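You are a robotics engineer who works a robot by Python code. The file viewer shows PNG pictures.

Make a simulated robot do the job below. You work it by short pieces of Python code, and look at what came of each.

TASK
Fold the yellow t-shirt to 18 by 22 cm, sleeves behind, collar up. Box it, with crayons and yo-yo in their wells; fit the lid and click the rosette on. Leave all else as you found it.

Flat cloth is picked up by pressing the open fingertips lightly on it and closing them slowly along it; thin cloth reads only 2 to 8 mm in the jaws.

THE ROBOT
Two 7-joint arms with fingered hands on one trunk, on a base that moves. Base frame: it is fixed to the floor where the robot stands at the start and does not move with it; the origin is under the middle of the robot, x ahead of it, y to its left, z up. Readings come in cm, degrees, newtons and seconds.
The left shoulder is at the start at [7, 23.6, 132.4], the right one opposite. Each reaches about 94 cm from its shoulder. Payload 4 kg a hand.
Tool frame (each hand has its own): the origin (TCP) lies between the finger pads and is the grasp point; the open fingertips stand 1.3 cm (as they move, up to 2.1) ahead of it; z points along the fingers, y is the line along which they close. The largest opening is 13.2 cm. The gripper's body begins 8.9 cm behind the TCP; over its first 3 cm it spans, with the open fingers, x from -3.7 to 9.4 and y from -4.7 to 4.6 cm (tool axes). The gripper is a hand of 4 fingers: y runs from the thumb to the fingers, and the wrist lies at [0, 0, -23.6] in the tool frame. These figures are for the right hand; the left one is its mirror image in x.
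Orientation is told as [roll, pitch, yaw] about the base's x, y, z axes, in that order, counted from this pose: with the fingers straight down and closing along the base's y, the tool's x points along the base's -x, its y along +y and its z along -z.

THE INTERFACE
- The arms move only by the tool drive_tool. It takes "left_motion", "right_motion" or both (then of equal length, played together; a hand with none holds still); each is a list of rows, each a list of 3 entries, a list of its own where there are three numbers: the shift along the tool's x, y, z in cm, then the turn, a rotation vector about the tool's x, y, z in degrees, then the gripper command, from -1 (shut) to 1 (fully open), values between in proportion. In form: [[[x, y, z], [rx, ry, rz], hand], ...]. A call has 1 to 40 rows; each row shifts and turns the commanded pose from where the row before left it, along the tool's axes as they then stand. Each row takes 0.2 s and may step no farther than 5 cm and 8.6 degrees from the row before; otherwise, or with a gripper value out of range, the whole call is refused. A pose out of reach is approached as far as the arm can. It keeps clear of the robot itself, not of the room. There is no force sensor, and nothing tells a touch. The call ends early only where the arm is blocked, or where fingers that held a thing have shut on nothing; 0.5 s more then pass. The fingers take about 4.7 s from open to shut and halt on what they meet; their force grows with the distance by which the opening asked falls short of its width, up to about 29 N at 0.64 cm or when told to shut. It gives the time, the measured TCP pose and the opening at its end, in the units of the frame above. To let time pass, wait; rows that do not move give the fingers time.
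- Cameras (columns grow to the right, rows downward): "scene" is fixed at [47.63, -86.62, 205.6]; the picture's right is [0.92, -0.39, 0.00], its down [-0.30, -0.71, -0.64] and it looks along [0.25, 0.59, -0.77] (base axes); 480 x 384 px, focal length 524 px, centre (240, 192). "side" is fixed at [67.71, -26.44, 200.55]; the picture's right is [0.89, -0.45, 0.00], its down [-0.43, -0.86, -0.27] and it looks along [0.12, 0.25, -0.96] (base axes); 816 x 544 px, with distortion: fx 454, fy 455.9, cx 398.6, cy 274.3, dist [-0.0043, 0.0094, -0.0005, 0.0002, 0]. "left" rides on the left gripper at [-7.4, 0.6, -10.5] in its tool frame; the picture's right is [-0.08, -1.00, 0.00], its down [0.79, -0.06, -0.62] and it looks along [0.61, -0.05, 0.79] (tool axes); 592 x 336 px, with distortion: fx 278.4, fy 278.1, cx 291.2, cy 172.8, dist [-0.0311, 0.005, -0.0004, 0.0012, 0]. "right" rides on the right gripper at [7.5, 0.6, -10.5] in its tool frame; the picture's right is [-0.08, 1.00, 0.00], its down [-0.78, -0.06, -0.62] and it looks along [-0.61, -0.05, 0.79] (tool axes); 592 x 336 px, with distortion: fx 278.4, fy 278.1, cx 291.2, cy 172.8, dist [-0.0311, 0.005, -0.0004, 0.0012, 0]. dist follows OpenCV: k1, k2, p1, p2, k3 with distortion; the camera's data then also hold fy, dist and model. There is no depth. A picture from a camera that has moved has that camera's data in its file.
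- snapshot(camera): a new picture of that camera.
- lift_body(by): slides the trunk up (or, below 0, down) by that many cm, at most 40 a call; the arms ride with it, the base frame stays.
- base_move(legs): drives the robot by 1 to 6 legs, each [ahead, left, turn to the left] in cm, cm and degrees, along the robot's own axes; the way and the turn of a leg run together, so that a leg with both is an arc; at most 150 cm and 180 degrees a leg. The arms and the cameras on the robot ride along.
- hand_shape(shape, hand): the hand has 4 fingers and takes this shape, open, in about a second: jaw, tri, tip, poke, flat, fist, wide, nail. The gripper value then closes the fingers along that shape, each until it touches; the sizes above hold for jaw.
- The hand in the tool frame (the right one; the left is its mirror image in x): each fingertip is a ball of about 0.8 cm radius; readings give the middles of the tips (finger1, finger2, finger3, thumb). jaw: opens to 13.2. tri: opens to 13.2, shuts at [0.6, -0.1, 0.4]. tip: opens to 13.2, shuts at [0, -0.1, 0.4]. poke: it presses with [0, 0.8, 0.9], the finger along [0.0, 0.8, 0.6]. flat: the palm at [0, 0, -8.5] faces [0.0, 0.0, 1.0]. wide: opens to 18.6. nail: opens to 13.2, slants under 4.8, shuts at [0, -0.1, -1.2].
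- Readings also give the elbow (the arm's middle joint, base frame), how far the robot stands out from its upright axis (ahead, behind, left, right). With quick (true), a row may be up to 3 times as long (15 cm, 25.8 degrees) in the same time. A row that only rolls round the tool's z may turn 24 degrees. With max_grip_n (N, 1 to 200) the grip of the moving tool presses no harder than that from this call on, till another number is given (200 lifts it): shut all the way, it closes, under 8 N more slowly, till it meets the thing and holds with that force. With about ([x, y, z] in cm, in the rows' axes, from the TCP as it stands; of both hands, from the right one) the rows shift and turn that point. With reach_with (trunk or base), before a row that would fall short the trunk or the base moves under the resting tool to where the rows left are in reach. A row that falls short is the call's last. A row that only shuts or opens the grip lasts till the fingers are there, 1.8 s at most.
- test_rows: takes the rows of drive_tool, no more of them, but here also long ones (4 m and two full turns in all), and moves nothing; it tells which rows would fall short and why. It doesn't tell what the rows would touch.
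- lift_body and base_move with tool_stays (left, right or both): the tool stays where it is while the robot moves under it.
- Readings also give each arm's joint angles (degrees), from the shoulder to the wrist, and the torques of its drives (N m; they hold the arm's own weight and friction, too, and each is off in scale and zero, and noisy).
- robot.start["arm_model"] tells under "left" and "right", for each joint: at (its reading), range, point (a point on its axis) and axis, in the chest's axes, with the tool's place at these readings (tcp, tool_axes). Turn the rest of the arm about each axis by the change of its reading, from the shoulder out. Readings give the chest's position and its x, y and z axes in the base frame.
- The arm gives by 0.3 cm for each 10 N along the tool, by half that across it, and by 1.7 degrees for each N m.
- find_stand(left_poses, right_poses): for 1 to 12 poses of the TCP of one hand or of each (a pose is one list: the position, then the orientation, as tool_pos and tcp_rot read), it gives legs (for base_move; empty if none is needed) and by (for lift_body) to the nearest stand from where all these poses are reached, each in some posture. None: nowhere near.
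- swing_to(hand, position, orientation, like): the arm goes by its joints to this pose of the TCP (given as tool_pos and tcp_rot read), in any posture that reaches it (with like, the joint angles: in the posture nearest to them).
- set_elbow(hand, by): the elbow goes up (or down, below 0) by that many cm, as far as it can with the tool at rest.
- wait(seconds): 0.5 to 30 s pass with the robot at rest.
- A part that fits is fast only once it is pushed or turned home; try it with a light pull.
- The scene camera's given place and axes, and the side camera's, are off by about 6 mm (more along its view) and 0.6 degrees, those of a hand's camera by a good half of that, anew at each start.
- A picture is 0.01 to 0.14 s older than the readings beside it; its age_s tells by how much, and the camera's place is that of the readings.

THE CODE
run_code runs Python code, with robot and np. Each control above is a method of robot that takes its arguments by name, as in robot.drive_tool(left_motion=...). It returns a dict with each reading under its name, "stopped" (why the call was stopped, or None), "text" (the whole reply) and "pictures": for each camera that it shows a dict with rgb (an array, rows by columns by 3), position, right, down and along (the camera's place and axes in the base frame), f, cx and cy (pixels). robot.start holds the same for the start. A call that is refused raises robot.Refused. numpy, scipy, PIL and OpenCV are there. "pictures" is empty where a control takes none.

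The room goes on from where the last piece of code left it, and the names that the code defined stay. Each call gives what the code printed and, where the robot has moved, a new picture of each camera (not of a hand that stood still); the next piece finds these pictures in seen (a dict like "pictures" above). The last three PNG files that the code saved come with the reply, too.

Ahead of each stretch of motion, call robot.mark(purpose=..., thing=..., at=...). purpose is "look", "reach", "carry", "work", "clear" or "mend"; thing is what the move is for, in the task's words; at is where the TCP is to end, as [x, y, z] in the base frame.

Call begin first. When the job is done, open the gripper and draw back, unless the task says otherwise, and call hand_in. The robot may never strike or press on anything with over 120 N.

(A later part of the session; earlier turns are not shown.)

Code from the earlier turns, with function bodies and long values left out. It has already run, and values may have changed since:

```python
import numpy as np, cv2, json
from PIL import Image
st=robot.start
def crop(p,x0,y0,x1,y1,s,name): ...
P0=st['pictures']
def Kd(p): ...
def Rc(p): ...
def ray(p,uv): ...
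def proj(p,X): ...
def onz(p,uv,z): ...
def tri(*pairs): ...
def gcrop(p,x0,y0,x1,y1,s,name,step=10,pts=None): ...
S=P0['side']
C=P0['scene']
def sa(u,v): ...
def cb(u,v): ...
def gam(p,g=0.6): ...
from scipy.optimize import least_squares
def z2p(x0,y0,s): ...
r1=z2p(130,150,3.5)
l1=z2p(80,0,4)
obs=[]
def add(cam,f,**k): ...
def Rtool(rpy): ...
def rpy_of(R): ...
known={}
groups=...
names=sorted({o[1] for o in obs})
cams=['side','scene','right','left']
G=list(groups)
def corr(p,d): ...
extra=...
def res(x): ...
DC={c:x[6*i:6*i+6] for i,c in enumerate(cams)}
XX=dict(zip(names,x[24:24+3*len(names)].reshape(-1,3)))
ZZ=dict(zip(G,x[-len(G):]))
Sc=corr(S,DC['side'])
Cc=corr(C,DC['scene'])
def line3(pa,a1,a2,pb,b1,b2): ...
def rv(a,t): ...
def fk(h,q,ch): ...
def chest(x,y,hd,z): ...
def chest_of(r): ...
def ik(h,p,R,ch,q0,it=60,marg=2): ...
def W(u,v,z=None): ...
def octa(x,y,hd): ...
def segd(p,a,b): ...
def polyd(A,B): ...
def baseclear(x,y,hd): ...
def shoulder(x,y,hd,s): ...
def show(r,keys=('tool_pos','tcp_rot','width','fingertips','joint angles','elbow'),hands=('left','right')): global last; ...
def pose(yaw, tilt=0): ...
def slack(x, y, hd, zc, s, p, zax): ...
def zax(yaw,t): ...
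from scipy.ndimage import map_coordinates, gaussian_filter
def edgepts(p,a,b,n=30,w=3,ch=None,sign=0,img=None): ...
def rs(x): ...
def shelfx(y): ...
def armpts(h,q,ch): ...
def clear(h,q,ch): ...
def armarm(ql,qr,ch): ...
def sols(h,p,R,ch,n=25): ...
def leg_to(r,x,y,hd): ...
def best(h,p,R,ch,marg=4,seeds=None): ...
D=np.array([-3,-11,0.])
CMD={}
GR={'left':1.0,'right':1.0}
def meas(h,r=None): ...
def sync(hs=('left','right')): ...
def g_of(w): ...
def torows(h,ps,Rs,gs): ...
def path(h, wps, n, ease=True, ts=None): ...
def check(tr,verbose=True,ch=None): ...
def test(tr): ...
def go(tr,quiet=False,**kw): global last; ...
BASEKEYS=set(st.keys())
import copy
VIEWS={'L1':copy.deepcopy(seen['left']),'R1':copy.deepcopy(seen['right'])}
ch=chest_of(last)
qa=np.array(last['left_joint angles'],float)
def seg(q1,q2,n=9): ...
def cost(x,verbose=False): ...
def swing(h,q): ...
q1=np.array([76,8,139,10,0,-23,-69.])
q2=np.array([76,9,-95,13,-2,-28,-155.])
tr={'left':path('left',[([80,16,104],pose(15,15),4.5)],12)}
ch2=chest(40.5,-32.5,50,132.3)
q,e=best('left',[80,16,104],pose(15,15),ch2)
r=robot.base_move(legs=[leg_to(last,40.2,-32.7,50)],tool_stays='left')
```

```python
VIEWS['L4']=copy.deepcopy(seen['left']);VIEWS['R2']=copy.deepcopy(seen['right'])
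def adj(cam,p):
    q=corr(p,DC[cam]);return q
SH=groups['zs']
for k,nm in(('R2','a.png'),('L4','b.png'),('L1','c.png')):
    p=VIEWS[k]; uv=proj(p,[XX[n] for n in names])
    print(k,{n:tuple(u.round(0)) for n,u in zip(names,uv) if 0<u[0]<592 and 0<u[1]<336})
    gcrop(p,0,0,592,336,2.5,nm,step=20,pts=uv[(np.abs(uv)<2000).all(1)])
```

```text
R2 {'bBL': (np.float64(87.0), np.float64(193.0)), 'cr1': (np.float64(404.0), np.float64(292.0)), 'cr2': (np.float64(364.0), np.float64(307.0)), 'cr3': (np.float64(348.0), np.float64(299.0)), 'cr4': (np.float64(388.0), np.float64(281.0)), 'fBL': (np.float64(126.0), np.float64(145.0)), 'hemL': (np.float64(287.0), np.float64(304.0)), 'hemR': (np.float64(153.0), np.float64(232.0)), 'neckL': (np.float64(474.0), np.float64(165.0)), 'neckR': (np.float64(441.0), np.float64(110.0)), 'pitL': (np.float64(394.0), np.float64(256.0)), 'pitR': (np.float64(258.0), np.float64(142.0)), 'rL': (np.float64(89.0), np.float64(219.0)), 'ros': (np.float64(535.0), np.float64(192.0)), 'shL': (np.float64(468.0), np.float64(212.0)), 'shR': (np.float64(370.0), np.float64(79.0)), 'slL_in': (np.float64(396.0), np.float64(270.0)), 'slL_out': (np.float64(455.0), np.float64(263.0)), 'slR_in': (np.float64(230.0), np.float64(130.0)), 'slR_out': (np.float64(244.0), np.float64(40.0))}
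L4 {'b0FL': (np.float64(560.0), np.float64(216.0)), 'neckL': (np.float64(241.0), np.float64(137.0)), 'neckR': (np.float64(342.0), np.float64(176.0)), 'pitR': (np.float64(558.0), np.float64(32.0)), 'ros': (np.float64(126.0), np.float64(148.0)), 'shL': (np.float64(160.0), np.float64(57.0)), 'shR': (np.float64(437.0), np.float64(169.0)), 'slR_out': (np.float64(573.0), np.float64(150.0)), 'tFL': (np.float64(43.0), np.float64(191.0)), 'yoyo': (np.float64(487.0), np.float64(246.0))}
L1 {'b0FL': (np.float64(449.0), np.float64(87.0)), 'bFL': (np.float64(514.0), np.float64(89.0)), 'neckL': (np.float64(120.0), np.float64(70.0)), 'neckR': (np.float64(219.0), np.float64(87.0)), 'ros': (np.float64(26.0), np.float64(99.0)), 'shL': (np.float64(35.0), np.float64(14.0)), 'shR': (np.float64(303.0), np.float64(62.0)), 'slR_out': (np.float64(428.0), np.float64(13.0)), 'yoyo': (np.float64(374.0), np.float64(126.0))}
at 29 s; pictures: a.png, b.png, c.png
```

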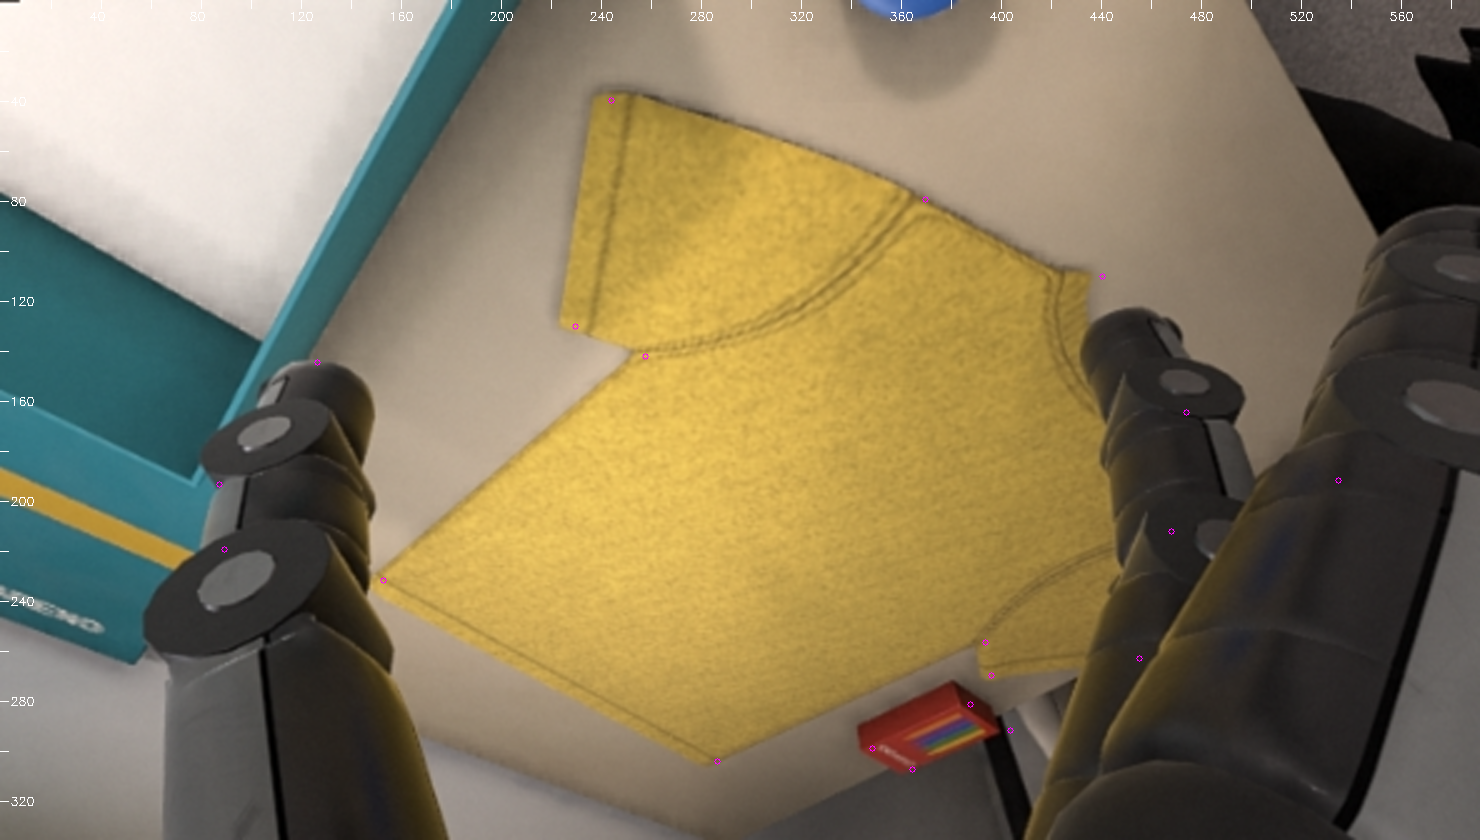

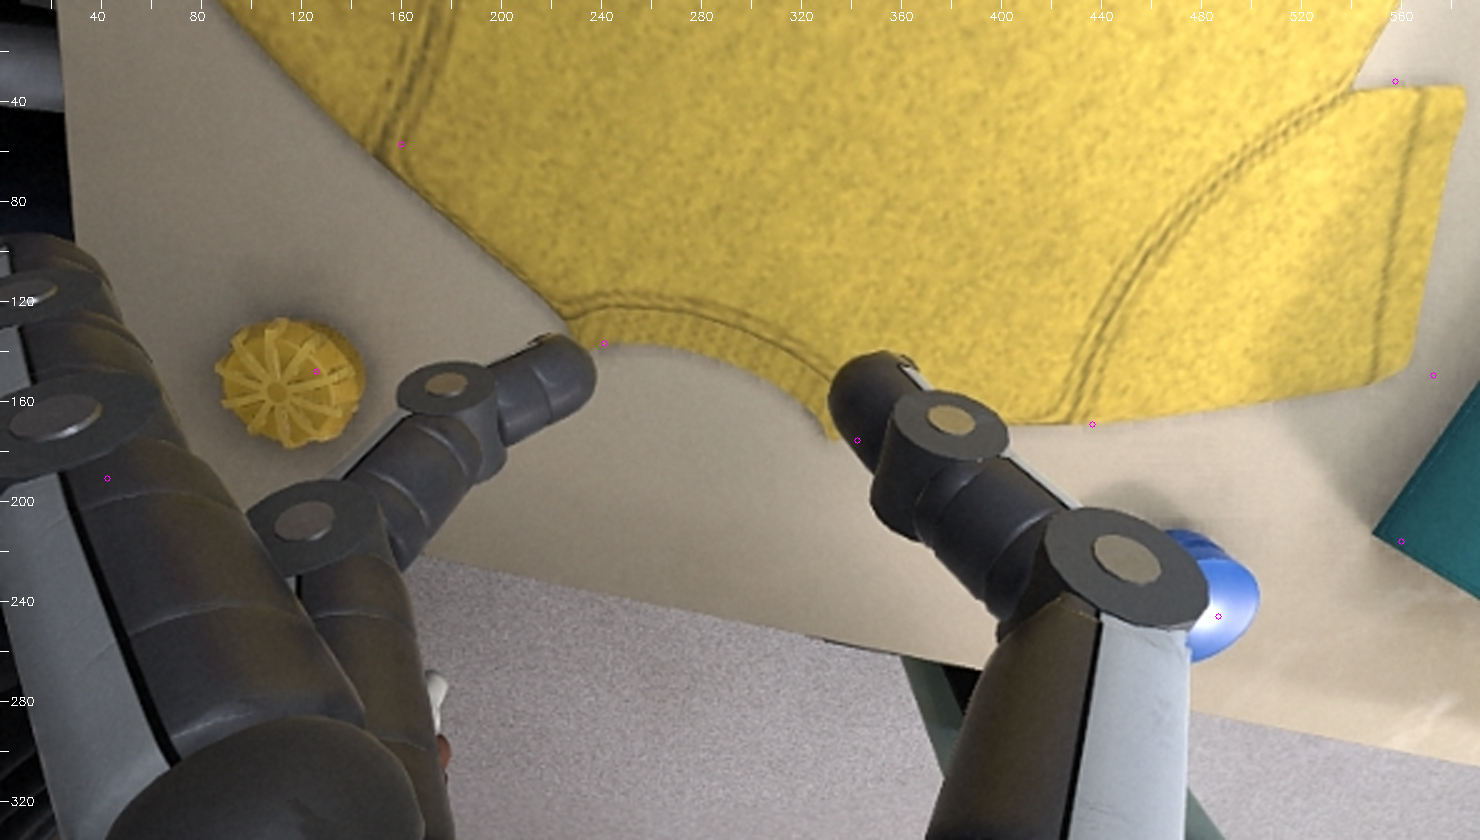

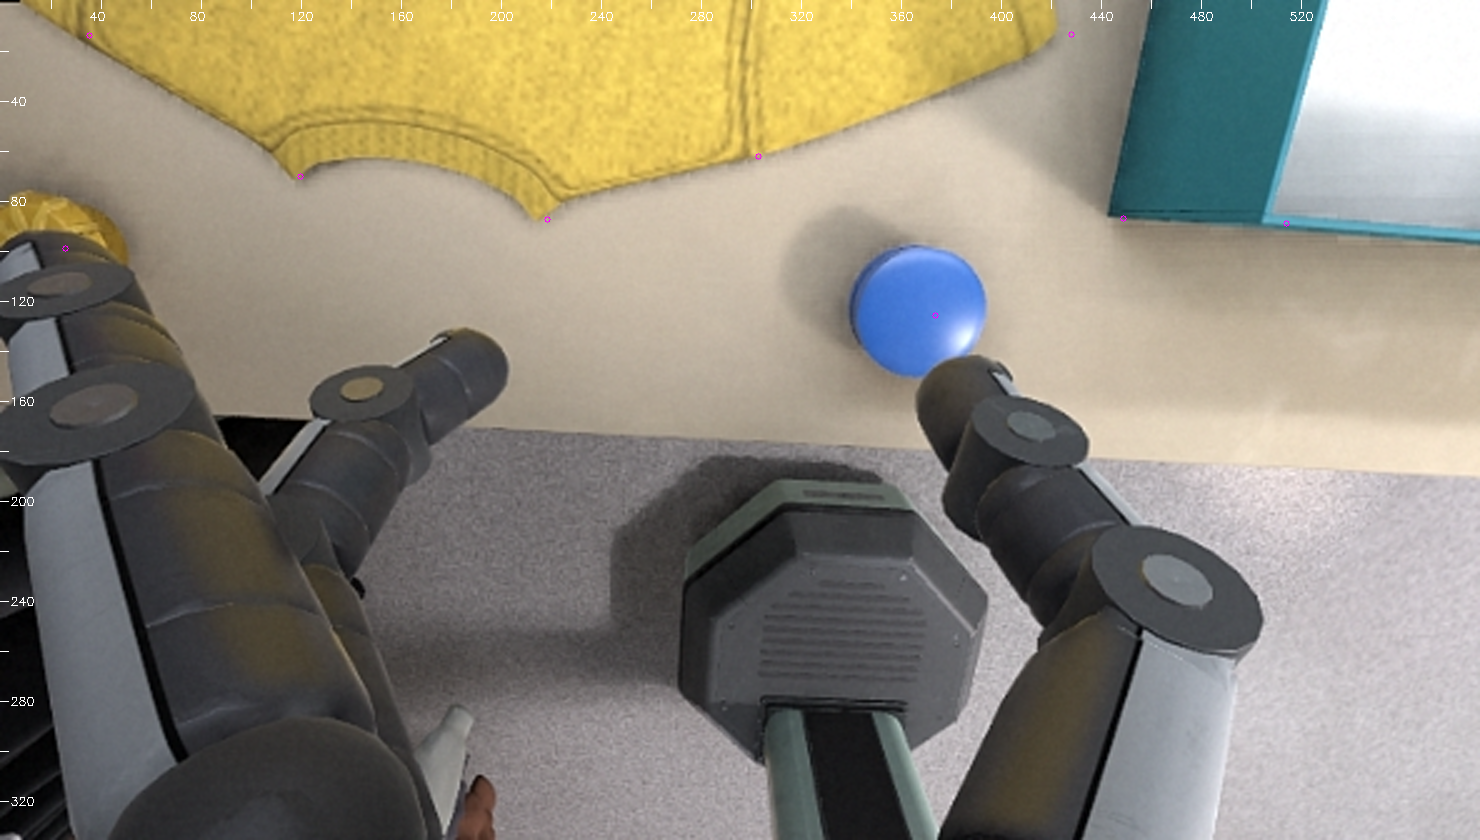

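```python
f25=z2p(0,0,2.5)
obs=[o for o in obs if o[0] in('side','scene')]
VIEWS['R0']=P0['right'];VIEWS['L0']=P0['left'];VIEWS['side']=S;VIEWS['scene']=C
add('R0',r1,b0FL=(588,327),bFL=(594,513),slR_out=(681,406),slR_in=(771,497),pitR=(833,479),shR=(935,316),yoyo=(778,288))
add('L0',l1,tFL=(248,311))
add('R2',f25,slR_out=(594,95),slR_in=(560,325),pitR=(631,352),shR=(912,191),neckR=(1092,273),hemL=(711,767),pitL=(977,647),slL_in=(983,680),bBL=(197,484),cr1=(999,729),cr2=(900,773))
add('L4',f25,shL=(376,156),neckR=(828,442),shR=(1072,424),slR_out=(1409,373),slR_in=(1466,85),pitR=(1353,91),b0FL=(1373,534))
add('L1',f25,shL=(82,36),neckL=(295,183),neckR=(537,222),shR=(746,157),b0FL=(1108,216),bFL=(1264,223),yoyo=(921,311))
# fingertips seen by the hand cameras (tool frame points)
def toolcam(h,p0,r0):
    pos,R=meas(h,r0);q=dict(p0);q['position']=R.T@(np.array(p0['position'])-pos)
    for k in('right','down','along'):q[k]=R.T@np.array(p0[k])
    return q
TC={h:toolcam(h,P0[h],st) for h in('left','right')};print({h:TC[h]['position'] for h in TC})
tips=[('left',[0.02,3.03,0.39],f25(552,375)),('left',[0.06,-3.24,0.29],f25(876,397)),('left',[0,4.85,.48],f25(466,370)),('left',[.03,-4.99,.47],f25(963,402)),('right',[.04,-7.65,.41],f25(325,412)),('right',[-.05,7.38,.49],f25(1128,353))]
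for h,X,uv in tips: print(h,proj(TC[h],X)[0],np.array(uv))
def BA():
    global DC,XX,ZZ,Sc,Cc,DV
    names=sorted({o[1] for o in obs});hv=sorted({o[0] for o in obs}-{'side','scene'})
    X0=[XX[n] if n in XX else tri(*[(VIEWS[c],uv) for c,m,uv in obs if m==n])[0] for n in names]
    nv=len(hv);x0=np.r_[np.concatenate([DC[c] for c in cams]),np.zeros(6*nv),np.ravel(X0),[ZZ[g] for g in G]];k0=24+6*nv
    def cams_of(x):
        cc={c:corr(VIEWS[c],x[6*i:6*i+6]) for i,c in enumerate(cams[:2])}
        for i,v in enumerate(hv):
            m=x[12:18] if v[0]=='R' else x[18:24];d=x[24+6*i:30+6*i]
            q=corr(VIEWS[v],m+np.r_[0,0,0,d[3:]]);q['position']=q['position']+d[:3];cc[v]=q
        return cc
    def res(x):
        cc=cams_of(x);X=dict(zip(names,x[k0:k0+3*len(names)].reshape(-1,3)));Z=dict(zip(G,x[-len(G):]));r=[]
        for c in cc:
            o=[a for a in obs if a[0]==c];uv=proj(cc[c],[X[a[1]] for a in o])-np.array([a[2] for a in o])
            r+=list((uv/np.array([[(.4 if c in('side','scene') else (1.3 if a[1] in SH else .8))*(2.5 if a[1] in('ros','stud','yoyo') else 1)] for a in o])).ravel())
        for c,n,uv in extra: r+=list((proj(cc[c],known[n])[0]-uv)/2.5)
        for h,Xt,uv in tips: r+=list((proj(corr(TC[h],x[12:18] if h=='right' else x[18:24]),Xt)[0]-uv)/2.0)
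        for i in range(4):
            k=1 if i<2 else .6; r+=list(x[6*i:6*i+3]/(np.array([.45,.45,.7])*k))+list(x[6*i+3:6*i+6]/(.45*k))
        for i in range(nv): r+=list(x[24+6*i:27+6*i]/.22)+list(x[27+6*i:30+6*i]/.25)
        for g in G:
            for n in groups[g]: r.append((X[n][2]-Z[g])/0.03)
        r.append((Z['zs']-Z['zt']-.2)/.15)
        r+=list((X['bFL']-X['b0FL'])[:2]/.05)+list((X['bFR']-X['b0FR'])[:2]/.05)+list((X['lFR']-X['l0FR'])[:2]/.05)
        return np.array(r)
    sol=least_squares(res,x0,loss='soft_l1',max_nfev=25);x=sol.x;print('cost',sol.cost)
    DC={c:x[6*i:6*i+6] for i,c in enumerate(cams)};DV={v:x[24+6*i:30+6*i] for i,v in enumerate(hv)}
    XX=dict(zip(names,x[k0:k0+3*len(names)].reshape(-1,3)));ZZ=dict(zip(G,x[-len(G):]))
    Sc=corr(S,DC['side']);Cc=corr(C,DC['scene'])
    for k in DC:print(k,DC[k])
    for k in DV:print(k,DV[k])
    print({g:round(float(z),2) for g,z in ZZ.items()},np.sqrt(np.diag(np.linalg.inv(sol.jac.T@sol.jac)))[-6:])
BA()
for n in XX: print(n,XX[n])
```

```text
{'left': array([ -7.41,   0.58, -10.48]), 'right': array([  7.44,   0.6 , -10.48])}
left [226.76 150.99] [220.5 149.7]
left [359.02 161.23] [350.1 158.5]
left [188.13 147.14] [186.1 147.7]
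left [393.9  160.82] [384.9 160.5]
right [135.68 164.65] [129.7 164.5]
right [448.63 145.08] [450.9 140.9]
cost 41.87580961586158
side [ 0.17  0.23 -0.57 -0.24  0.05 -0.  ]
scene [-0.46 -0.4  -0.31 -0.2   0.35  0.27]
right [-0.03  0.11  0.34 -0.17 -0.51 -0.03]
left [ 0.31  0.03 -0.32  0.12 -0.09 -0.15]
L0 [-0.08  0.    0.03  0.04 -0.    0.02]
L1 [ 0.05 -0.06 -0.01  0.02 -0.03  0.05]
L4 [ 0.29 -0.36 -0.07  0.   -0.11 -0.25]
R0 [-0.03  0.21 -0.05 -0.04 -0.29  0.04]
R2 [-0.09  0.24  0.04 -0.11 -0.2   0.03]
{'zt': 89.92, 'zs': 90.21, 'zb': 99.45, 'zi': 96.09, 'zl': 92.06, 'zc': 91.94} [0.24 0.25 0.21 0.26 0.29 0.37]
b0FL [ 77.63 -17.39  89.91]
b0FR [ 79.79 -50.51  89.92]
bBL [105.03 -15.63  99.45]
bBR [107.05 -48.52  99.45]
bFL [ 77.63 -17.42  99.46]
bFR [ 79.8  -50.51  99.45]
cr1 [97.89 38.39 91.94]
cr2 [107.24  38.16  91.94]
cr3 [107.34  32.91  91.94]
cr4 [98.01 32.94 91.94]
fBL [104.89 -15.84  90.46]
hemL [120.47  28.1   90.21]
hemR [118.73  -5.03  90.21]
iBL [106.44 -38.84  96.09]
l0FR [109.67 -48.87  89.92]
lFR [109.66 -48.86  92.05]
neckL [74.67 19.19 90.21]
neckR [74.13  8.44 90.21]
pitL [93.92 29.49 90.22]
pitR [92.68 -3.93 90.21]
rL [120.56 -13.98  92.06]
rR [122.76 -48.25  92.06]
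ros [70.5  29.13 91.23]
shL [79.29 27.81 90.21]
shR [77.97 -0.56 90.21]
slL_in [95.93 33.55 90.21]
slL_out [86.81 39.54 90.21]
slR_in [93.95 -7.59 90.22]
slR_out [ 84.58 -12.94  90.22]
stud [122.66 -31.    93.02]
tFL [62.11 37.71 89.91]
tFR [ 68.17 -52.33  89.92]
w1 [ 93.97 -41.6   96.08]
w2 [103.74 -40.99  96.09]
w3 [104.13 -46.71  96.09]
w4 [ 94.34 -47.3   96.09]
wC [ 86.16 -45.04  96.09]
xFL [121.44 -29.82  92.06]
xFR [121.56 -32.51  92.05]
yoyo [72.46 -8.9  92.28]
at 29 s; pictures: none, as the robot has not moved
```

```python
O=(XX['neckL']+XX['neckR'])/2; H=(XX['hemL']+XX['hemR'])/2
eu=(H-O)/np.linalg.norm(H-O); ev=np.array([-eu[1],eu[0],0]);print(O,eu)
SHZ=129.7
bx,by,bh=last['robot x, y, heading']
for zc in(123.5,117):
    ch=chest(bx,by,bh,zc)
    for nm,p,R in[('B',W(40.5,-14,91.3),pose(-3,25)),('Bup',W(40.5,-12,96.5)+D,pose(-3,25)),('Bf',W(40.5,-4,92)+D,pose(-3,25))]:
        for j3 in(-100,-120,-140):
            q,e=ik('right',p,R,ch,[115,30,j3,75,-60,15,95]);print(zc,nm,q.round(0),round(e,1),fk('right',q,ch)[2][3].round(0),[float(a) for a in clear('right',q,ch)])
```

```text
[74.4  13.82 90.21] [ 1.   -0.05  0.  ]
123.5 B [ 101.   27. -124.   63.  -68.   -3.   89.] 0.0 [ 93. -27. 128.] [3.6, 9.7, 2.8]
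123.5 B [ 105.   25. -134.   65.  -63.    3.   94.] 0.0 [ 92. -26. 130.] [3.7, 9.7, 2.8]
123.5 B [ 108.   22. -142.   66.  -58.    8.   98.] 0.0 [ 91. -25. 132.] [4.0, 9.7, 2.8]
123.5 Bup [ 112.   45. -122.   89.  -76.   -9.   95.] 0.0 [ 95. -38. 132.] [1.2, 4.2, -6.2]
123.5 Bup [ 118.   41. -133.   91.  -70.   -4.   98.] 0.0 [ 94. -37. 135.] [1.7, 4.2, -6.2]
123.5 Bup [ 123.   37. -143.   92.  -63.    0.  102.] 0.0 [ 93. -35. 137.] [2.2, 4.2, -6.2]
123.5 Bf [ 104.   30. -123.   71.  -71.   -6.   94.] 0.0 [ 93. -29. 129.] [3.7, 8.4, 1.8]
123.5 Bf [ 108.   28. -133.   73.  -65.   -0.   98.] 0.0 [ 92. -28. 131.] [3.9, 8.4, 1.8]
123.5 Bf [ 111.   25. -141.   75.  -60.    5.  102.] 0.0 [ 91. -27. 133.] [4.3, 8.4, 1.7]
117 B [ 108.   28. -124.   64.  -73.    0.   88.] 0.0 [ 92. -28. 125.] [4.8, 9.7, 2.8]
117 B [ 112.   25. -133.   66.  -68.    6.   92.] 0.0 [ 91. -27. 127.] [5.0, 9.7, 2.8]
117 B [ 115.   23. -142.   68.  -62.   11.   96.] 0.0 [ 90. -26. 129.] [5.2, 9.7, 2.8]
117 Bup [ 119.   44. -122.   89.  -82.   -4.   94.] 0.0 [ 94. -38. 129.] [2.0, 4.2, -6.2]
117 Bup [ 125.   41. -132.   90.  -75.    1.   96.] 0.0 [ 93. -38. 131.] [2.6, 4.2, -6.2]
117 Bup [ 130.   37. -142.   92.  -68.    6.   99.] 0.0 [ 92. -37. 134.] [3.2, 4.2, -6.2]
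117 Bf [ 110.   31. -123.   73.  -76.   -2.   93.] 0.0 [ 93. -29. 126.] [5.0, 8.4, 1.8]
117 Bf [ 114.   28. -132.   74.  -70.    4.   96.] 0.0 [ 92. -29. 128.] [5.2, 8.4, 1.7]
117 Bf [ 118.   25. -140.   76.  -64.    9.  100.] 0.0 [ 91. -28. 130.] [5.5, 8.4, 1.7]
at 29 s; pictures: none, as the robot has not moved
```

```python
robot.mark(purpose='reach',thing='yellow t-shirt',at=[114,-2,94.5])
r=robot.lift_body(by=-8.5);show(r);sync()
RA=pose(22,10);RB=pose(-3,25)
thA=W(14.3,-23.4);pA=thA+RA[:,1]*3.24;pA[2]=94.5
thB=W(41.5,-16.0);pB=thB+RB[:,1]*2.7;pB[2]=94.5
print(pA,pB)
tr={'left':path('left',[([81,9,97],pose(17,13)),([84.5,-3,97.5],pose(21,10)),(pA,RA,4.5)],14,ts=[.4,.75,1]),'right':path('right',[([100,-5,99],pose(15,20),6),(pB,RB,3.4)],14,ts=[.5,1])}
check(tr);test(tr)
```

```text
t 30.7 stopped None base [39.21, -32.63, 49.8] chest [39.56, -32.51, 123.78]
left tool_pos=[78.91, 15.87, 95.63] tcp_rot=[0.2, -15.2, 15.0] width=4.59 fingertips=[[-2.29, 10.29, -1.3], [0.02, 3.03, 0.39], [2.33, 10.33, -1.31], [0.06, -3.24, 0.29]] joint angles=[99.6, 16.0, -100.8, 82.9, -70.3, 1.5, -146.4] elbow=[42.89, 17.8, 129.0]
right tool_pos=[81.64, -8.84, 101.6] tcp_rot=[-0.2, -0.1, 49.1] width=13.17 fingertips=[[2.35, 10.3, -1.3], [-0.05, 7.38, 0.49], [-2.34, 10.34, -1.26], [0.04, -7.65, 0.41]] joint angles=[126.2, 34.9, -118.3, 120.0, -70.2, 21.8, 81.9] elbow=[91.39, -35.21, 140.4]
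[86.29 -7.27 94.5 ] [115.18  -1.56  94.5 ]
left err 0.03 shelf,box [18.   6.4] ymax 22.9 qend [  98.  -16.  -98.   70.  -78.    3. -121.] step 3.6 1.6
right err 0.0 shelf,box [1.9 8.6] ymax 3.5 qend [ 107.   23. -133.   59.  -65.    6.   90.] step 3.2 6.5
arm-arm 4.7
every row is in reach
left fingertips at the last pose, as now bent (base frame): [[84.3, 3.1, 96.1], [85.3, -4.4, 94.0], [80.1, 1.4, 95.3], [87.5, -10.2, 94.2]]
right fingertips at the last pose, as now bent (base frame): [[113.0, 8.8, 94.7], [115.7, 5.8, 94.1], [117.2, 8.6, 96.7], [114.9, -9.2, 94.2]]
at 31 s; pictures: scene, right, left, side
```

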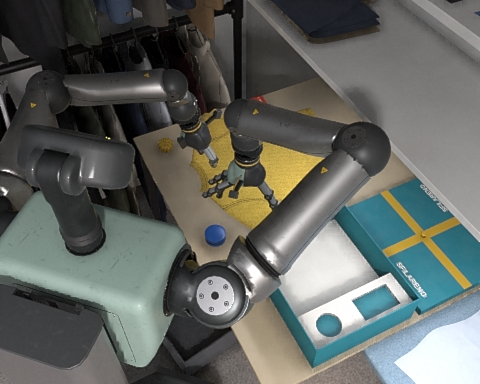

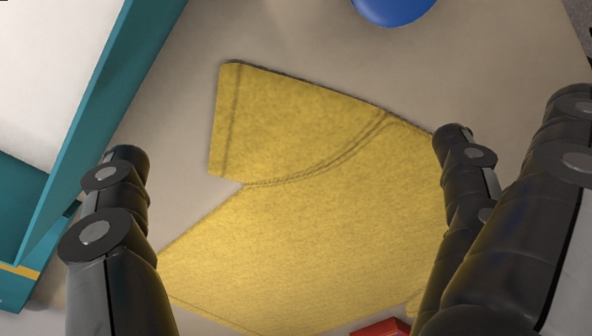

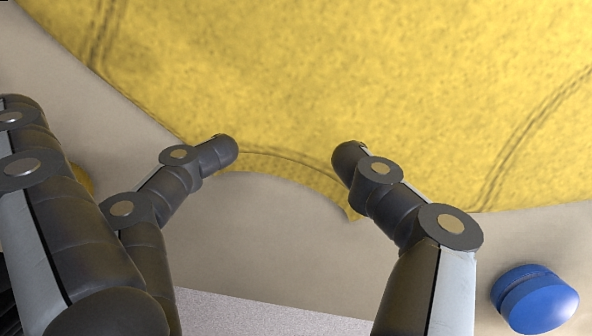

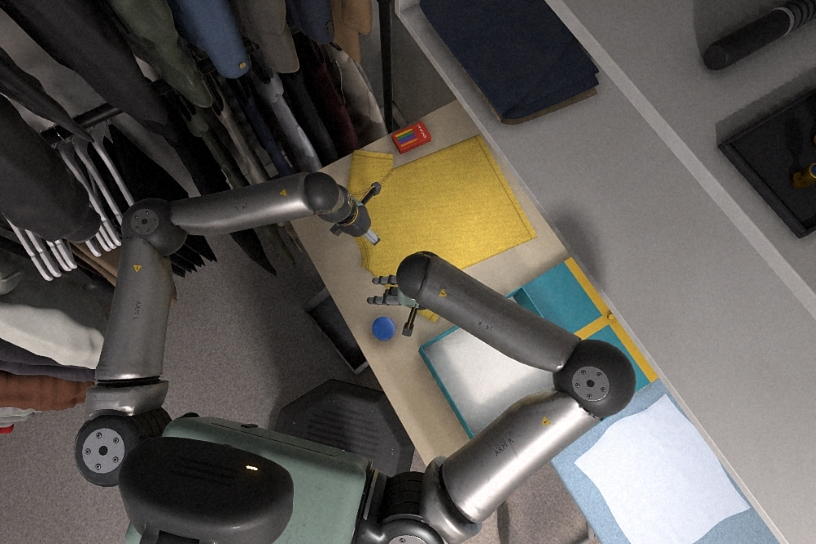

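```python
VIEWS['L5']=copy.deepcopy(seen['left']);VIEWS['R3']=copy.deepcopy(seen['right'])
def now():
    ch=chest_of(last)
    print({h:[float(a) for a in clear(h,last[h+'_joint angles'],ch)] for h in('left','right')},'arm-arm',armarm(last['left_joint angles'],last['right_joint angles'],ch))
RB=pose(-3,27)
tr={'left':path('left',[([80,12,96.5],pose(16,14)),([83.5,1,97],pose(20,10))],10,ts=[.5,1]),'right':path('right',[([93,-6,99.5],pose(25,14),8),([106,-3,96.5],pose(3,27),4.5)],10,ts=[.5,1])}
check(tr);r=go(tr);now()
```

```text
left err 0.02 shelf,box [19.9 14.9] ymax 23.1 qend [ 101.   -4.  -97.   76.  -78.    4. -128.] step 2.7 1.4
right err 0.0 shelf,box [6.5 8.5] ymax 1.4 qend [ 115.   29. -130.   88.  -69.   -4.  103.] step 3.2 6.6
arm-arm 5.0
t 34.0 stopped None base [39.21, -32.63, 49.8] chest [39.67, -32.53, 123.81]
left tool_pos=[83.52, 0.98, 96.93] tcp_rot=[-0.1, -9.9, 19.9] width=4.59 fingertips=[[-2.29, 10.29, -1.3], [0.02, 3.03, 0.39], [2.33, 10.33, -1.31], [0.06, -3.24, 0.29]] joint angles=[106.7, -4.7, -105.3, 79.9, -70.6, 10.9, -123.4] elbow=[51.89, 9.2, 132.99]
right tool_pos=[105.95, -3.07, 96.5] tcp_rot=[0.0, -26.8, 3.1] width=4.66 fingertips=[[2.3, 10.23, -1.14], [0.0, 2.99, 0.51], [-2.29, 10.1, -1.1], [-0.05, -3.21, 0.26]] joint angles=[115.3, 29.2, -129.6, 89.5, -69.9, -4.2, 103.1] elbow=[92.0, -30.2, 135.5]
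{"left joints allow a turn about the tool's z of": [70.0, -300.0], "right joints allow a turn about the tool's z of": [70.0, -280.0]}
left meas-cmd [ 0.02 -0.02 -0.07] [-0.13  0.06 -0.12]
right meas-cmd [-0.05 -0.07  0.  ] [-0.01  0.2   0.1 ]
{'left': [20.5, 14.6, 14.6], 'right': [6.6, 9.8, 1.0]} arm-arm 5.2
at 34 s; pictures: scene, right, left, side
```

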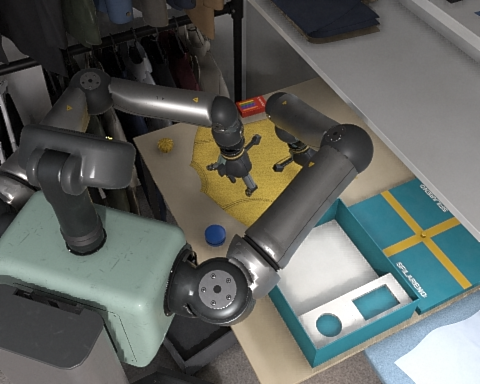

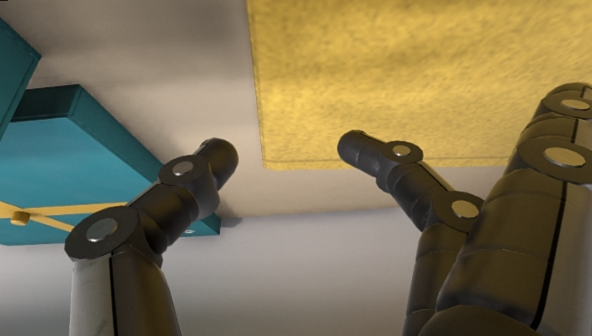

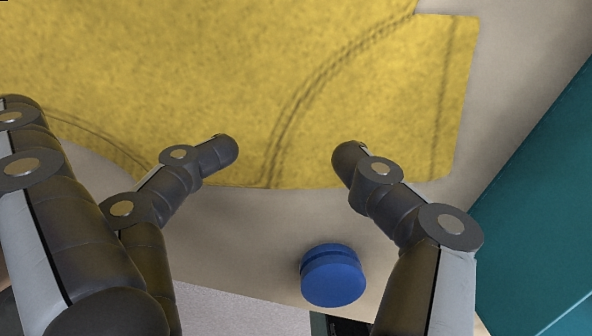

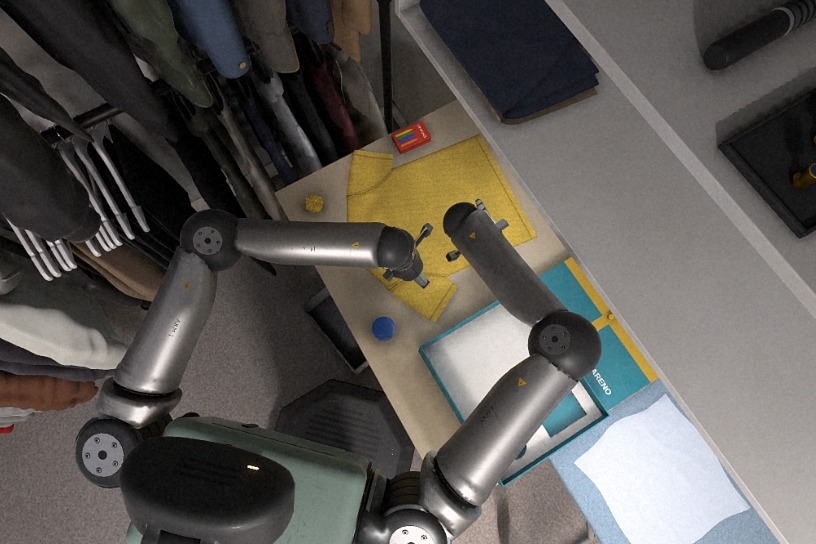

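```python
VIEWS['L6']=copy.deepcopy(seen['left']);VIEWS['R4']=copy.deepcopy(seen['right'])
Lc=adj('left',seen['left']);Rc_=adj('right',seen['right'])
print('L',onz(Lc,(479,16),90.2),XX['slR_in'],onz(Lc,(414,13),90.2),XX['pitR'],onz(Lc,(267,188),90.2),XX['shR'])
print('R',onz(Rc_,(263,169),90.2),XX['hemR'])
RB=pose(-3,25)
pA[2]=92.6;pB[2]=92.6
tr={'left':path('left',[(pA+[-.3,1,1.8],RA),(pA,RA)],7,ts=[.7,1]),'right':path('right',[(pB+[-1.5,0,1.5],RB,3.4),(pB,RB,3.4)],7,ts=[.7,1])}
check(tr);r=go(tr);now()
```

```text
L [93.92 -7.17 90.2 ] [93.95 -7.59 90.22] [92.39 -3.5  90.2 ] [92.68 -3.93 90.21] [77.68 -0.06 90.2 ] [77.97 -0.56 90.21]
R [119.54  -5.63  90.2 ] [118.73  -5.03  90.21]
left err 0.02 shelf,box [18.9  5.3] ymax 13.6 qend [ 102.  -17. -107.   72.  -69.    8. -117.] step 2.1 0.6
right err 0.03 shelf,box [ 2.6 10.2] ymax 3.4 qend [ 105.   23. -133.   59.  -64.    5.   91.] step 2.0 1.9
arm-arm 5.2
t 35.9 stopped None base [39.21, -32.63, 49.8] chest [39.71, -32.53, 123.86]
left tool_pos=[86.32, -7.2, 92.53] tcp_rot=[0.3, -10.0, 21.7] width=4.59 fingertips=[[-2.29, 10.29, -1.3], [0.02, 3.03, 0.39], [2.33, 10.33, -1.31], [0.06, -3.24, 0.29]] joint angles=[102.4, -17.0, -106.4, 73.2, -69.7, 7.7, -115.9] elbow=[56.4, 3.5, 129.99]
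right tool_pos=[115.18, -1.55, 92.62] tcp_rot=[-0.1, -24.9, -2.6] width=3.4 fingertips=[[2.28, 10.26, -1.18], [0.03, 2.49, 0.53], [-2.35, 10.17, -1.17], [0.01, -2.71, 0.3]] joint angles=[103.5, 24.8, -127.7, 60.1, -66.9, 1.1, 88.7] elbow=[91.91, -26.39, 129.7]
{"left joints allow a turn about the tool's z of": [60.0, -290.0], "right joints allow a turn about the tool's z of": [100.0, -270.0]}
left meas-cmd [ 0.03  0.07 -0.07] [ 0.27  0.11 -0.25]
right meas-cmd [-0.    0.01  0.02] [-0.09  0.1   0.36]
{'left': [19.2, 5.2, 8.9], 'right': [2.7, 10.6, 3.1]} arm-arm 7.8
at 36 s; pictures: scene, right, left, side
```

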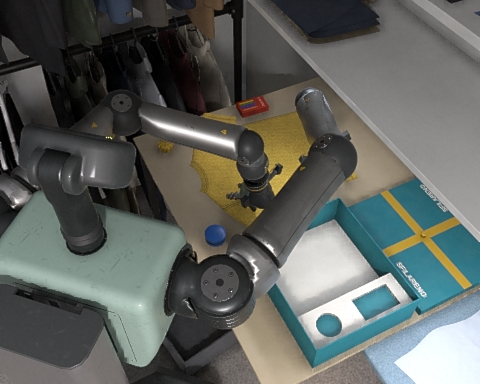

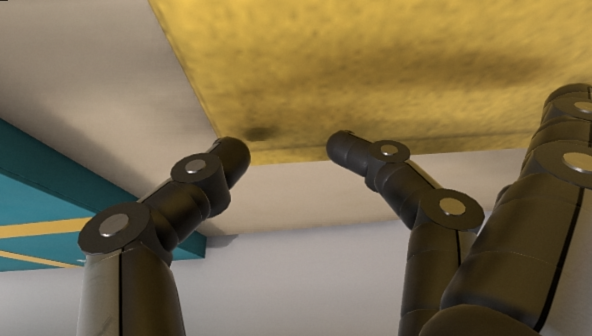

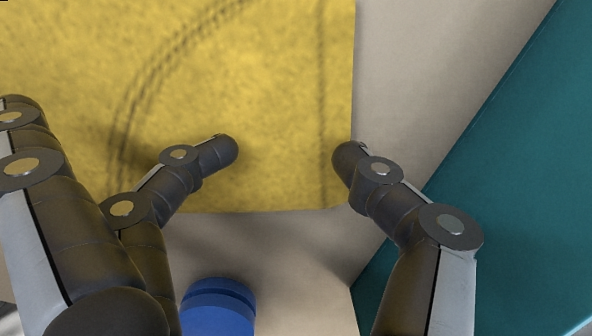

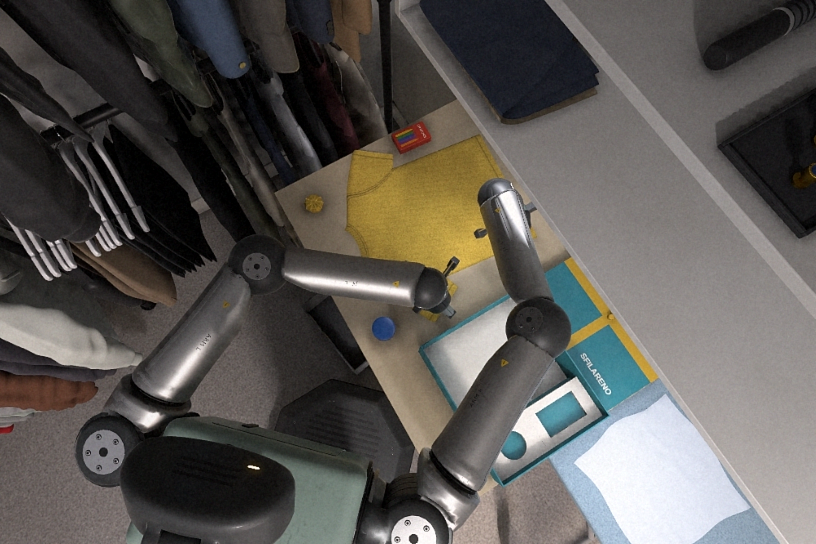

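```python
VIEWS['L7']=copy.deepcopy(seen['left']);VIEWS['R5']=copy.deepcopy(seen['right'])
def ortho(p,x0,x1,y0,y1,z,res=.1):
    xs=np.arange(x1,x0,-res);ys=np.arange(y1,y0,-res)   # up = +x, left = +y
    Xg,Yg=np.meshgrid(xs,ys,indexing='ij');P=np.c_[Xg.ravel(),Yg.ravel(),np.full(Xg.size,z)]
    c=(P-p['position'])@Rc(p).T;K,d=Kd(p);zz=np.maximum(c[:,2],1e-3);a=c[:,0]/zz;b=c[:,1]/zz;r2=a*a+b*b
    f=1+d[0]*r2+d[1]*r2*r2
    u=K[0,0]*(a*f+2*d[2]*a*b+d[3]*(r2+2*a*a))+K[0,2];v=K[1,1]*(b*f+d[2]*(r2+2*b*b)+2*d[3]*a*b)+K[1,2]
    u[(c[:,2]<.1)|(r2>3)]=-50
    return cv2.remap(p['rgb'],u.reshape(Xg.shape).astype(np.float32),v.reshape(Xg.shape).astype(np.float32),cv2.INTER_CUBIC)
def ymask(im):
    hsv=cv2.cvtColor(im,cv2.COLOR_RGB2HSV);return (hsv[...,0]>17)&(hsv[...,0]<32)&(hsv[...,1]>125)&(hsv[...,2]>70)
def zmatch(pa,pb,box,zs):
    o=[]
    for z in zs:
        A=ortho(pa,*box,z);B=ortho(pb,*box,z);m=cv2.erode((ymask(A)&ymask(B)).astype(np.uint8),np.ones((9,9)))>0
        hp=lambda I:(lambda g:gaussian_filter(g,1.2)-gaussian_filter(g,5))(I.astype(float).mean(2))
        a,b=hp(A),hp(B);bst=(-1,)
        for dx in range(-4,5):
            for dy in range(-4,5):
                bb=np.roll(b,(dx,dy),(0,1));c=np.corrcoef(a[m],bb[m])[0,1]
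                if c>bst[0]:bst=(round(float(c),3),dx,dy)
        o.append((round(float(z),2),)+bst)
    return o
print(zmatch(adj('left',VIEWS['L6']),adj('left',VIEWS['L7']),(82,94,-12,4),np.arange(89.4,91.1,.2)))
print(zmatch(adj('right',VIEWS['R4']),adj('right',VIEWS['R5']),(106,118,-4,8),np.arange(89.4,91.1,.2)))
def tipsW(h,r=None):
    r=r or last;p,R=meas(h,r);return p+np.array(r[h+'_fingertips'])@R.T
def oshow(p,box,z,name,pts=(),res=.05,lines=()):
    im=ortho(p,*box,z,res).copy();x0,x1,y0,y1=box
    px=lambda q:(int(round((y1-q[1])/res)),int(round((x1-q[0])/res)))
    for x in range(int(np.ceil(x0/5)*5),int(x1)+1,5):
        cv2.line(im,px((x,y1)),px((x,y1-.6)),(255,255,255),1);cv2.putText(im,str(x),(int(.7/res),px((x,0))[1]+4),0,.45,(255,255,255),1)
        for y in range(int(np.ceil(y0/5)*5),int(y1)+1,5): cv2.drawMarker(im,px((x,y)),(255,255,255),0,7)
    for y in range(int(np.ceil(y0/5)*5),int(y1)+1,5): cv2.putText(im,str(y),(px((0,y))[0]-8,14),0,.45,(255,255,255),1)
    for q in pts: cv2.circle(im,px(q),4,(255,0,255),1)
    for L in lines:
        for a,b in zip(L[:-1],L[1:]): cv2.line(im,px(a),px(b),(255,0,255),1)
    if name: Image.fromarray(im).save(name)
    return im
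oshow(adj('left',VIEWS['L7']),(76,96,-18,4),90.2,'a.png',tipsW('left'),.04)
oshow(adj('right',VIEWS['R5']),(104,124,-10,12),90.2,'b.png',tipsW('right'),.04)
print(tipsW('left'),tipsW('right'))
```

```text
[(89.4, 0.552, -3, 4), (89.6, 0.674, -2, 4), (89.8, 0.692, -2, 3), (90.0, 0.707, -1, 2), (90.2, 0.73, -1, 1), (90.4, 0.734, -1, 0), (90.6, 0.729, 0, 0), (90.8, 0.737, 0, -1), (91.0, 0.724, 0, -2)]
[(89.4, 0.081, 4, 0), (89.6, 0.048, 4, -2), (89.8, 0.063, 4, -2), (90.0, 0.081, 4, -2), (90.2, 0.079, 4, -2), (90.4, 0.061, 0, 0), (90.6, 0.136, 1, 0), (90.8, 0.16, 2, 0), (91.0, 0.155, 3, 1)]
[[ 84.39   3.1   94.26]
 [ 85.24  -4.37  92.16]
 [ 80.15   1.46  93.47]
 [ 87.51 -10.21  92.22]] [[113.09   8.82  92.71]
 [115.49   0.93  92.12]
 [117.29   8.54  94.65]
 [115.17  -4.26  92.35]]
at 36 s; pictures: a.png, b.png
```

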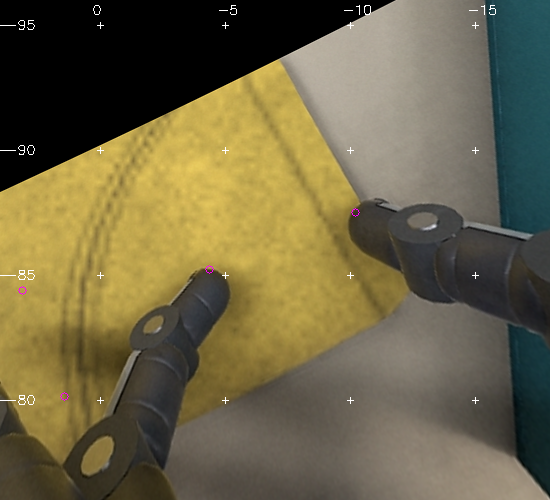

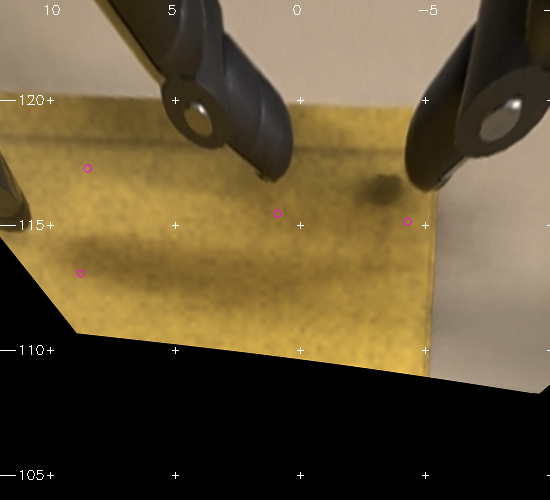

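```python
def jac(h,r):
    p,R,P,A=fk(h,r[h+'_joint angles'],chest_of(r));return np.vstack([np.cross(A,p-P).T/100,A.T])
def dforce(h,r1,r0):
    dt=np.array(r1[h+'_joint torques'])-np.array(r0[h+'_joint torques']);J=jac(h,r1)
    return -np.linalg.lstsq(J[:3].T,dt,rcond=None)[0]
def brief(r,hs,r0=None):
    for h in hs:
        t=np.array(r[h+'_fingertips']);print(h,'cmdz %.2f'%CMD[h][0][2],'d',meas(h,r)[0]-CMD[h][0],'w',r[h+'_width'],'f2',t[1],'th',t[3],'tipz',tipsW(h,r)[[1,3],2],'F',dforce(h,r,r0).round(0) if r0 else '')
def go2(tr,**kw):
    global last
    r=robot.drive_tool(**{h+'_motion':torows(h,*tr[h]) for h in tr},**kw)
    for h in tr: CMD[h]=(np.array(tr[h][0][-1]),tr[h][1][-1]);GR[h]=float(tr[h][2][-1])
    last=r
    if r['stopped']: print('STOPPED',r['stopped'])
    ex=[k for k in r if k not in BASEKEYS and 'allow' not in k]
    if ex: print({k:r[k] for k in ex})
    return r
RB=RB@rv([1,0,0],np.radians(-2.5))
print((RB@np.array(last['right_fingertips'])[[1,3]].T)[2])
pA=pA+RA[:,1]*.7;pA[2]=92.1;pB[2]=92.15
r0=go2({'left':path('left',[(pA,RA)],2),'right':path('right',[(pB,RB)],2)});brief(r0,['left','right'])
for i in range(2):
    pA[2]-=.25;pB[2]-=.25
    r=go2({'left':path('left',[(pA,RA)],1),'right':path('right',[(pB,RB)],1)});brief(r,['left','right'],r0)
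```

```text
[-0.39 -0.38]
left cmdz 92.10 d [ 0.11 -0.01 -0.11] w 4.59 f2 [0.02 3.03 0.39] th [ 0.06 -3.24  0.29] tipz [91.62 91.68] F 
right cmdz 92.15 d [-0.05  0.05  0.05] w 3.4 f2 [0.03 2.49 0.53] th [ 0.01 -2.71  0.3 ] tipz [91.81 91.82] F 
left cmdz 91.85 d [ 0.06  0.05 -0.05] w 4.59 f2 [0.02 3.03 0.39] th [ 0.06 -3.24  0.29] tipz [91.43 91.49] F [ 2. -1. -0.]
right cmdz 91.90 d [0.01 0.02 0.01] w 3.4 f2 [0.03 2.49 0.53] th [ 0.01 -2.71  0.3 ] tipz [91.51 91.53] F [ 2.  1. -2.]
left cmdz 91.60 d [0.07 0.   0.06] w 4.59 f2 [-0.02  3.15  0.52] th [ 0.06 -3.24  0.29] tipz [91.17 91.35] F [0. 0. 4.]
right cmdz 91.65 d [0.01 0.04 0.11] w 3.4 f2 [0.03 2.49 0.53] th [ 0.01 -2.71  0.3 ] tipz [91.36 91.38] F [2. 0. 1.]
at 38 s; pictures: scene, right, left, side
```

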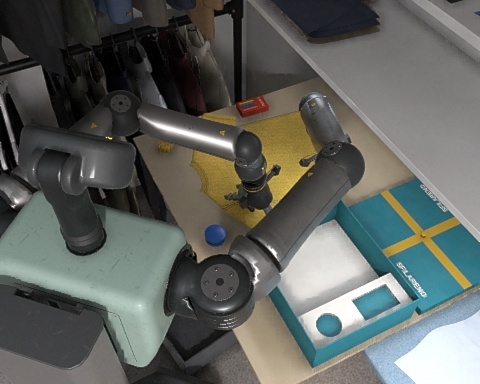

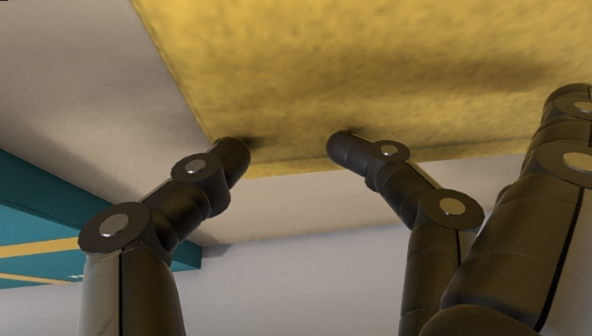

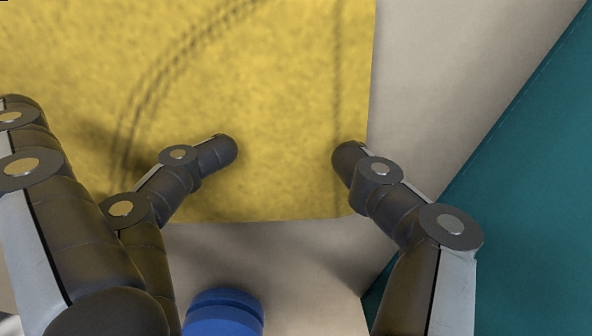

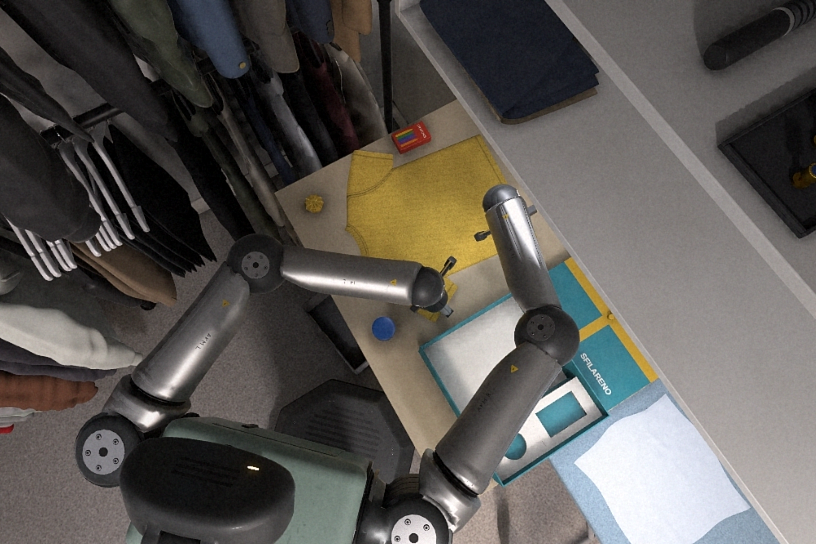

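```python
pA[2]-=.15;pB[2]-=.25
r=go2({'left':path('left',[(pA,RA)],1),'right':path('right',[(pB,RB)],1)});brief(r,['left','right'],r0)
gcrop(r['pictures']['left'],150,90,450,250,4,'a.png');gcrop(r['pictures']['right'],150,90,450,250,4,'b.png')
```

```text
left cmdz 91.45 d [0.08 0.   0.21] w 4.51 f2 [-0.02  3.15  0.52] th [ 0.05 -3.22  0.39] tipz [91.16 91.26] F [-2. -0.  7.]
right cmdz 91.40 d [-0.   -0.    0.33] w 3.4 f2 [0.03 2.49 0.53] th [-0.06 -2.56  0.32] tipz [91.33 91.37] F [3. 1. 4.]
Traceback (most recent call last):
  File "code34", line 4, in <module>
    gcrop(r['pictures']['left'],150,90,450,250,4,'a.png');gcrop(r['pictures']['right'],150,90,450,250,4,'b.png')
          ~~~~~~~~~~~~~^^^^^^^^
KeyError: 'left'
at 39 s; pictures: scene, side
```

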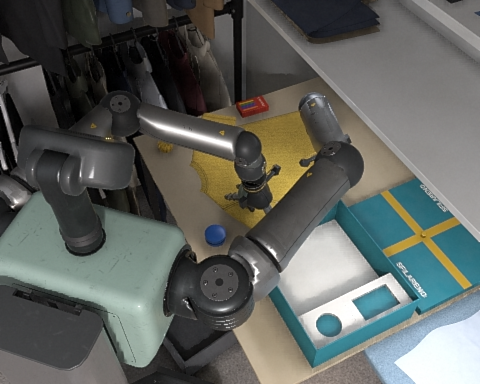

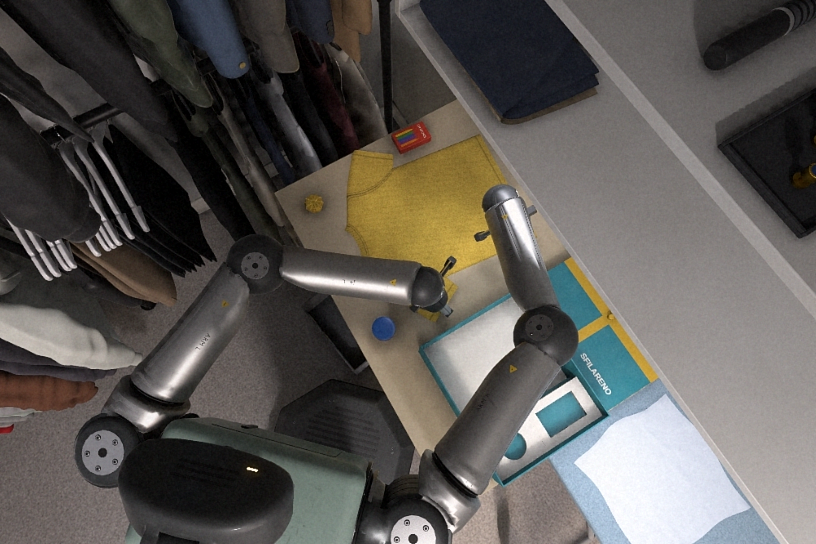

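```python
def snap(c): return robot.snapshot(camera=c)['pictures'][c]
def pinch_tr(h,w0,n,keep=1,dz=0.,extra=2,w1=0.):
    # keep: +1 finger stays, -1 thumb stays, 0 symmetric
    p,R=CMD[h];d=R[:,1].copy();d[2]=0;d/=np.linalg.norm(d);ps=[];gs=[]
    for i in list(range(1,n+1))+[n]*extra:
        w=w0+(w1-w0)*i/n;ps.append(p+keep*d*(w0-max(w,.4))/2+[0,0,dz*i/n]);gs.append(g_of(w))
    return np.array(ps),[R]*len(ps),np.array(gs)
robot.mark(purpose='work',thing='yellow t-shirt',at=[85.3,-4.7,91.5])
r=go2({'left':pinch_tr('left',4.5,11,1,dz=.05)});brief(r,['left'],r0)
gcrop(snap('left'),130,50,470,280,3.5,'a.png')
```

```text
left cmdz 91.50 d [0.02 0.07 0.03] w 0.96 f2 [-0.04  0.42  0.09] th [ 0.01 -1.14  0.17] tipz [91.45 91.35] F [-1. -0.  5.]
at 42 s; pictures: scene, left, side, a.png
```

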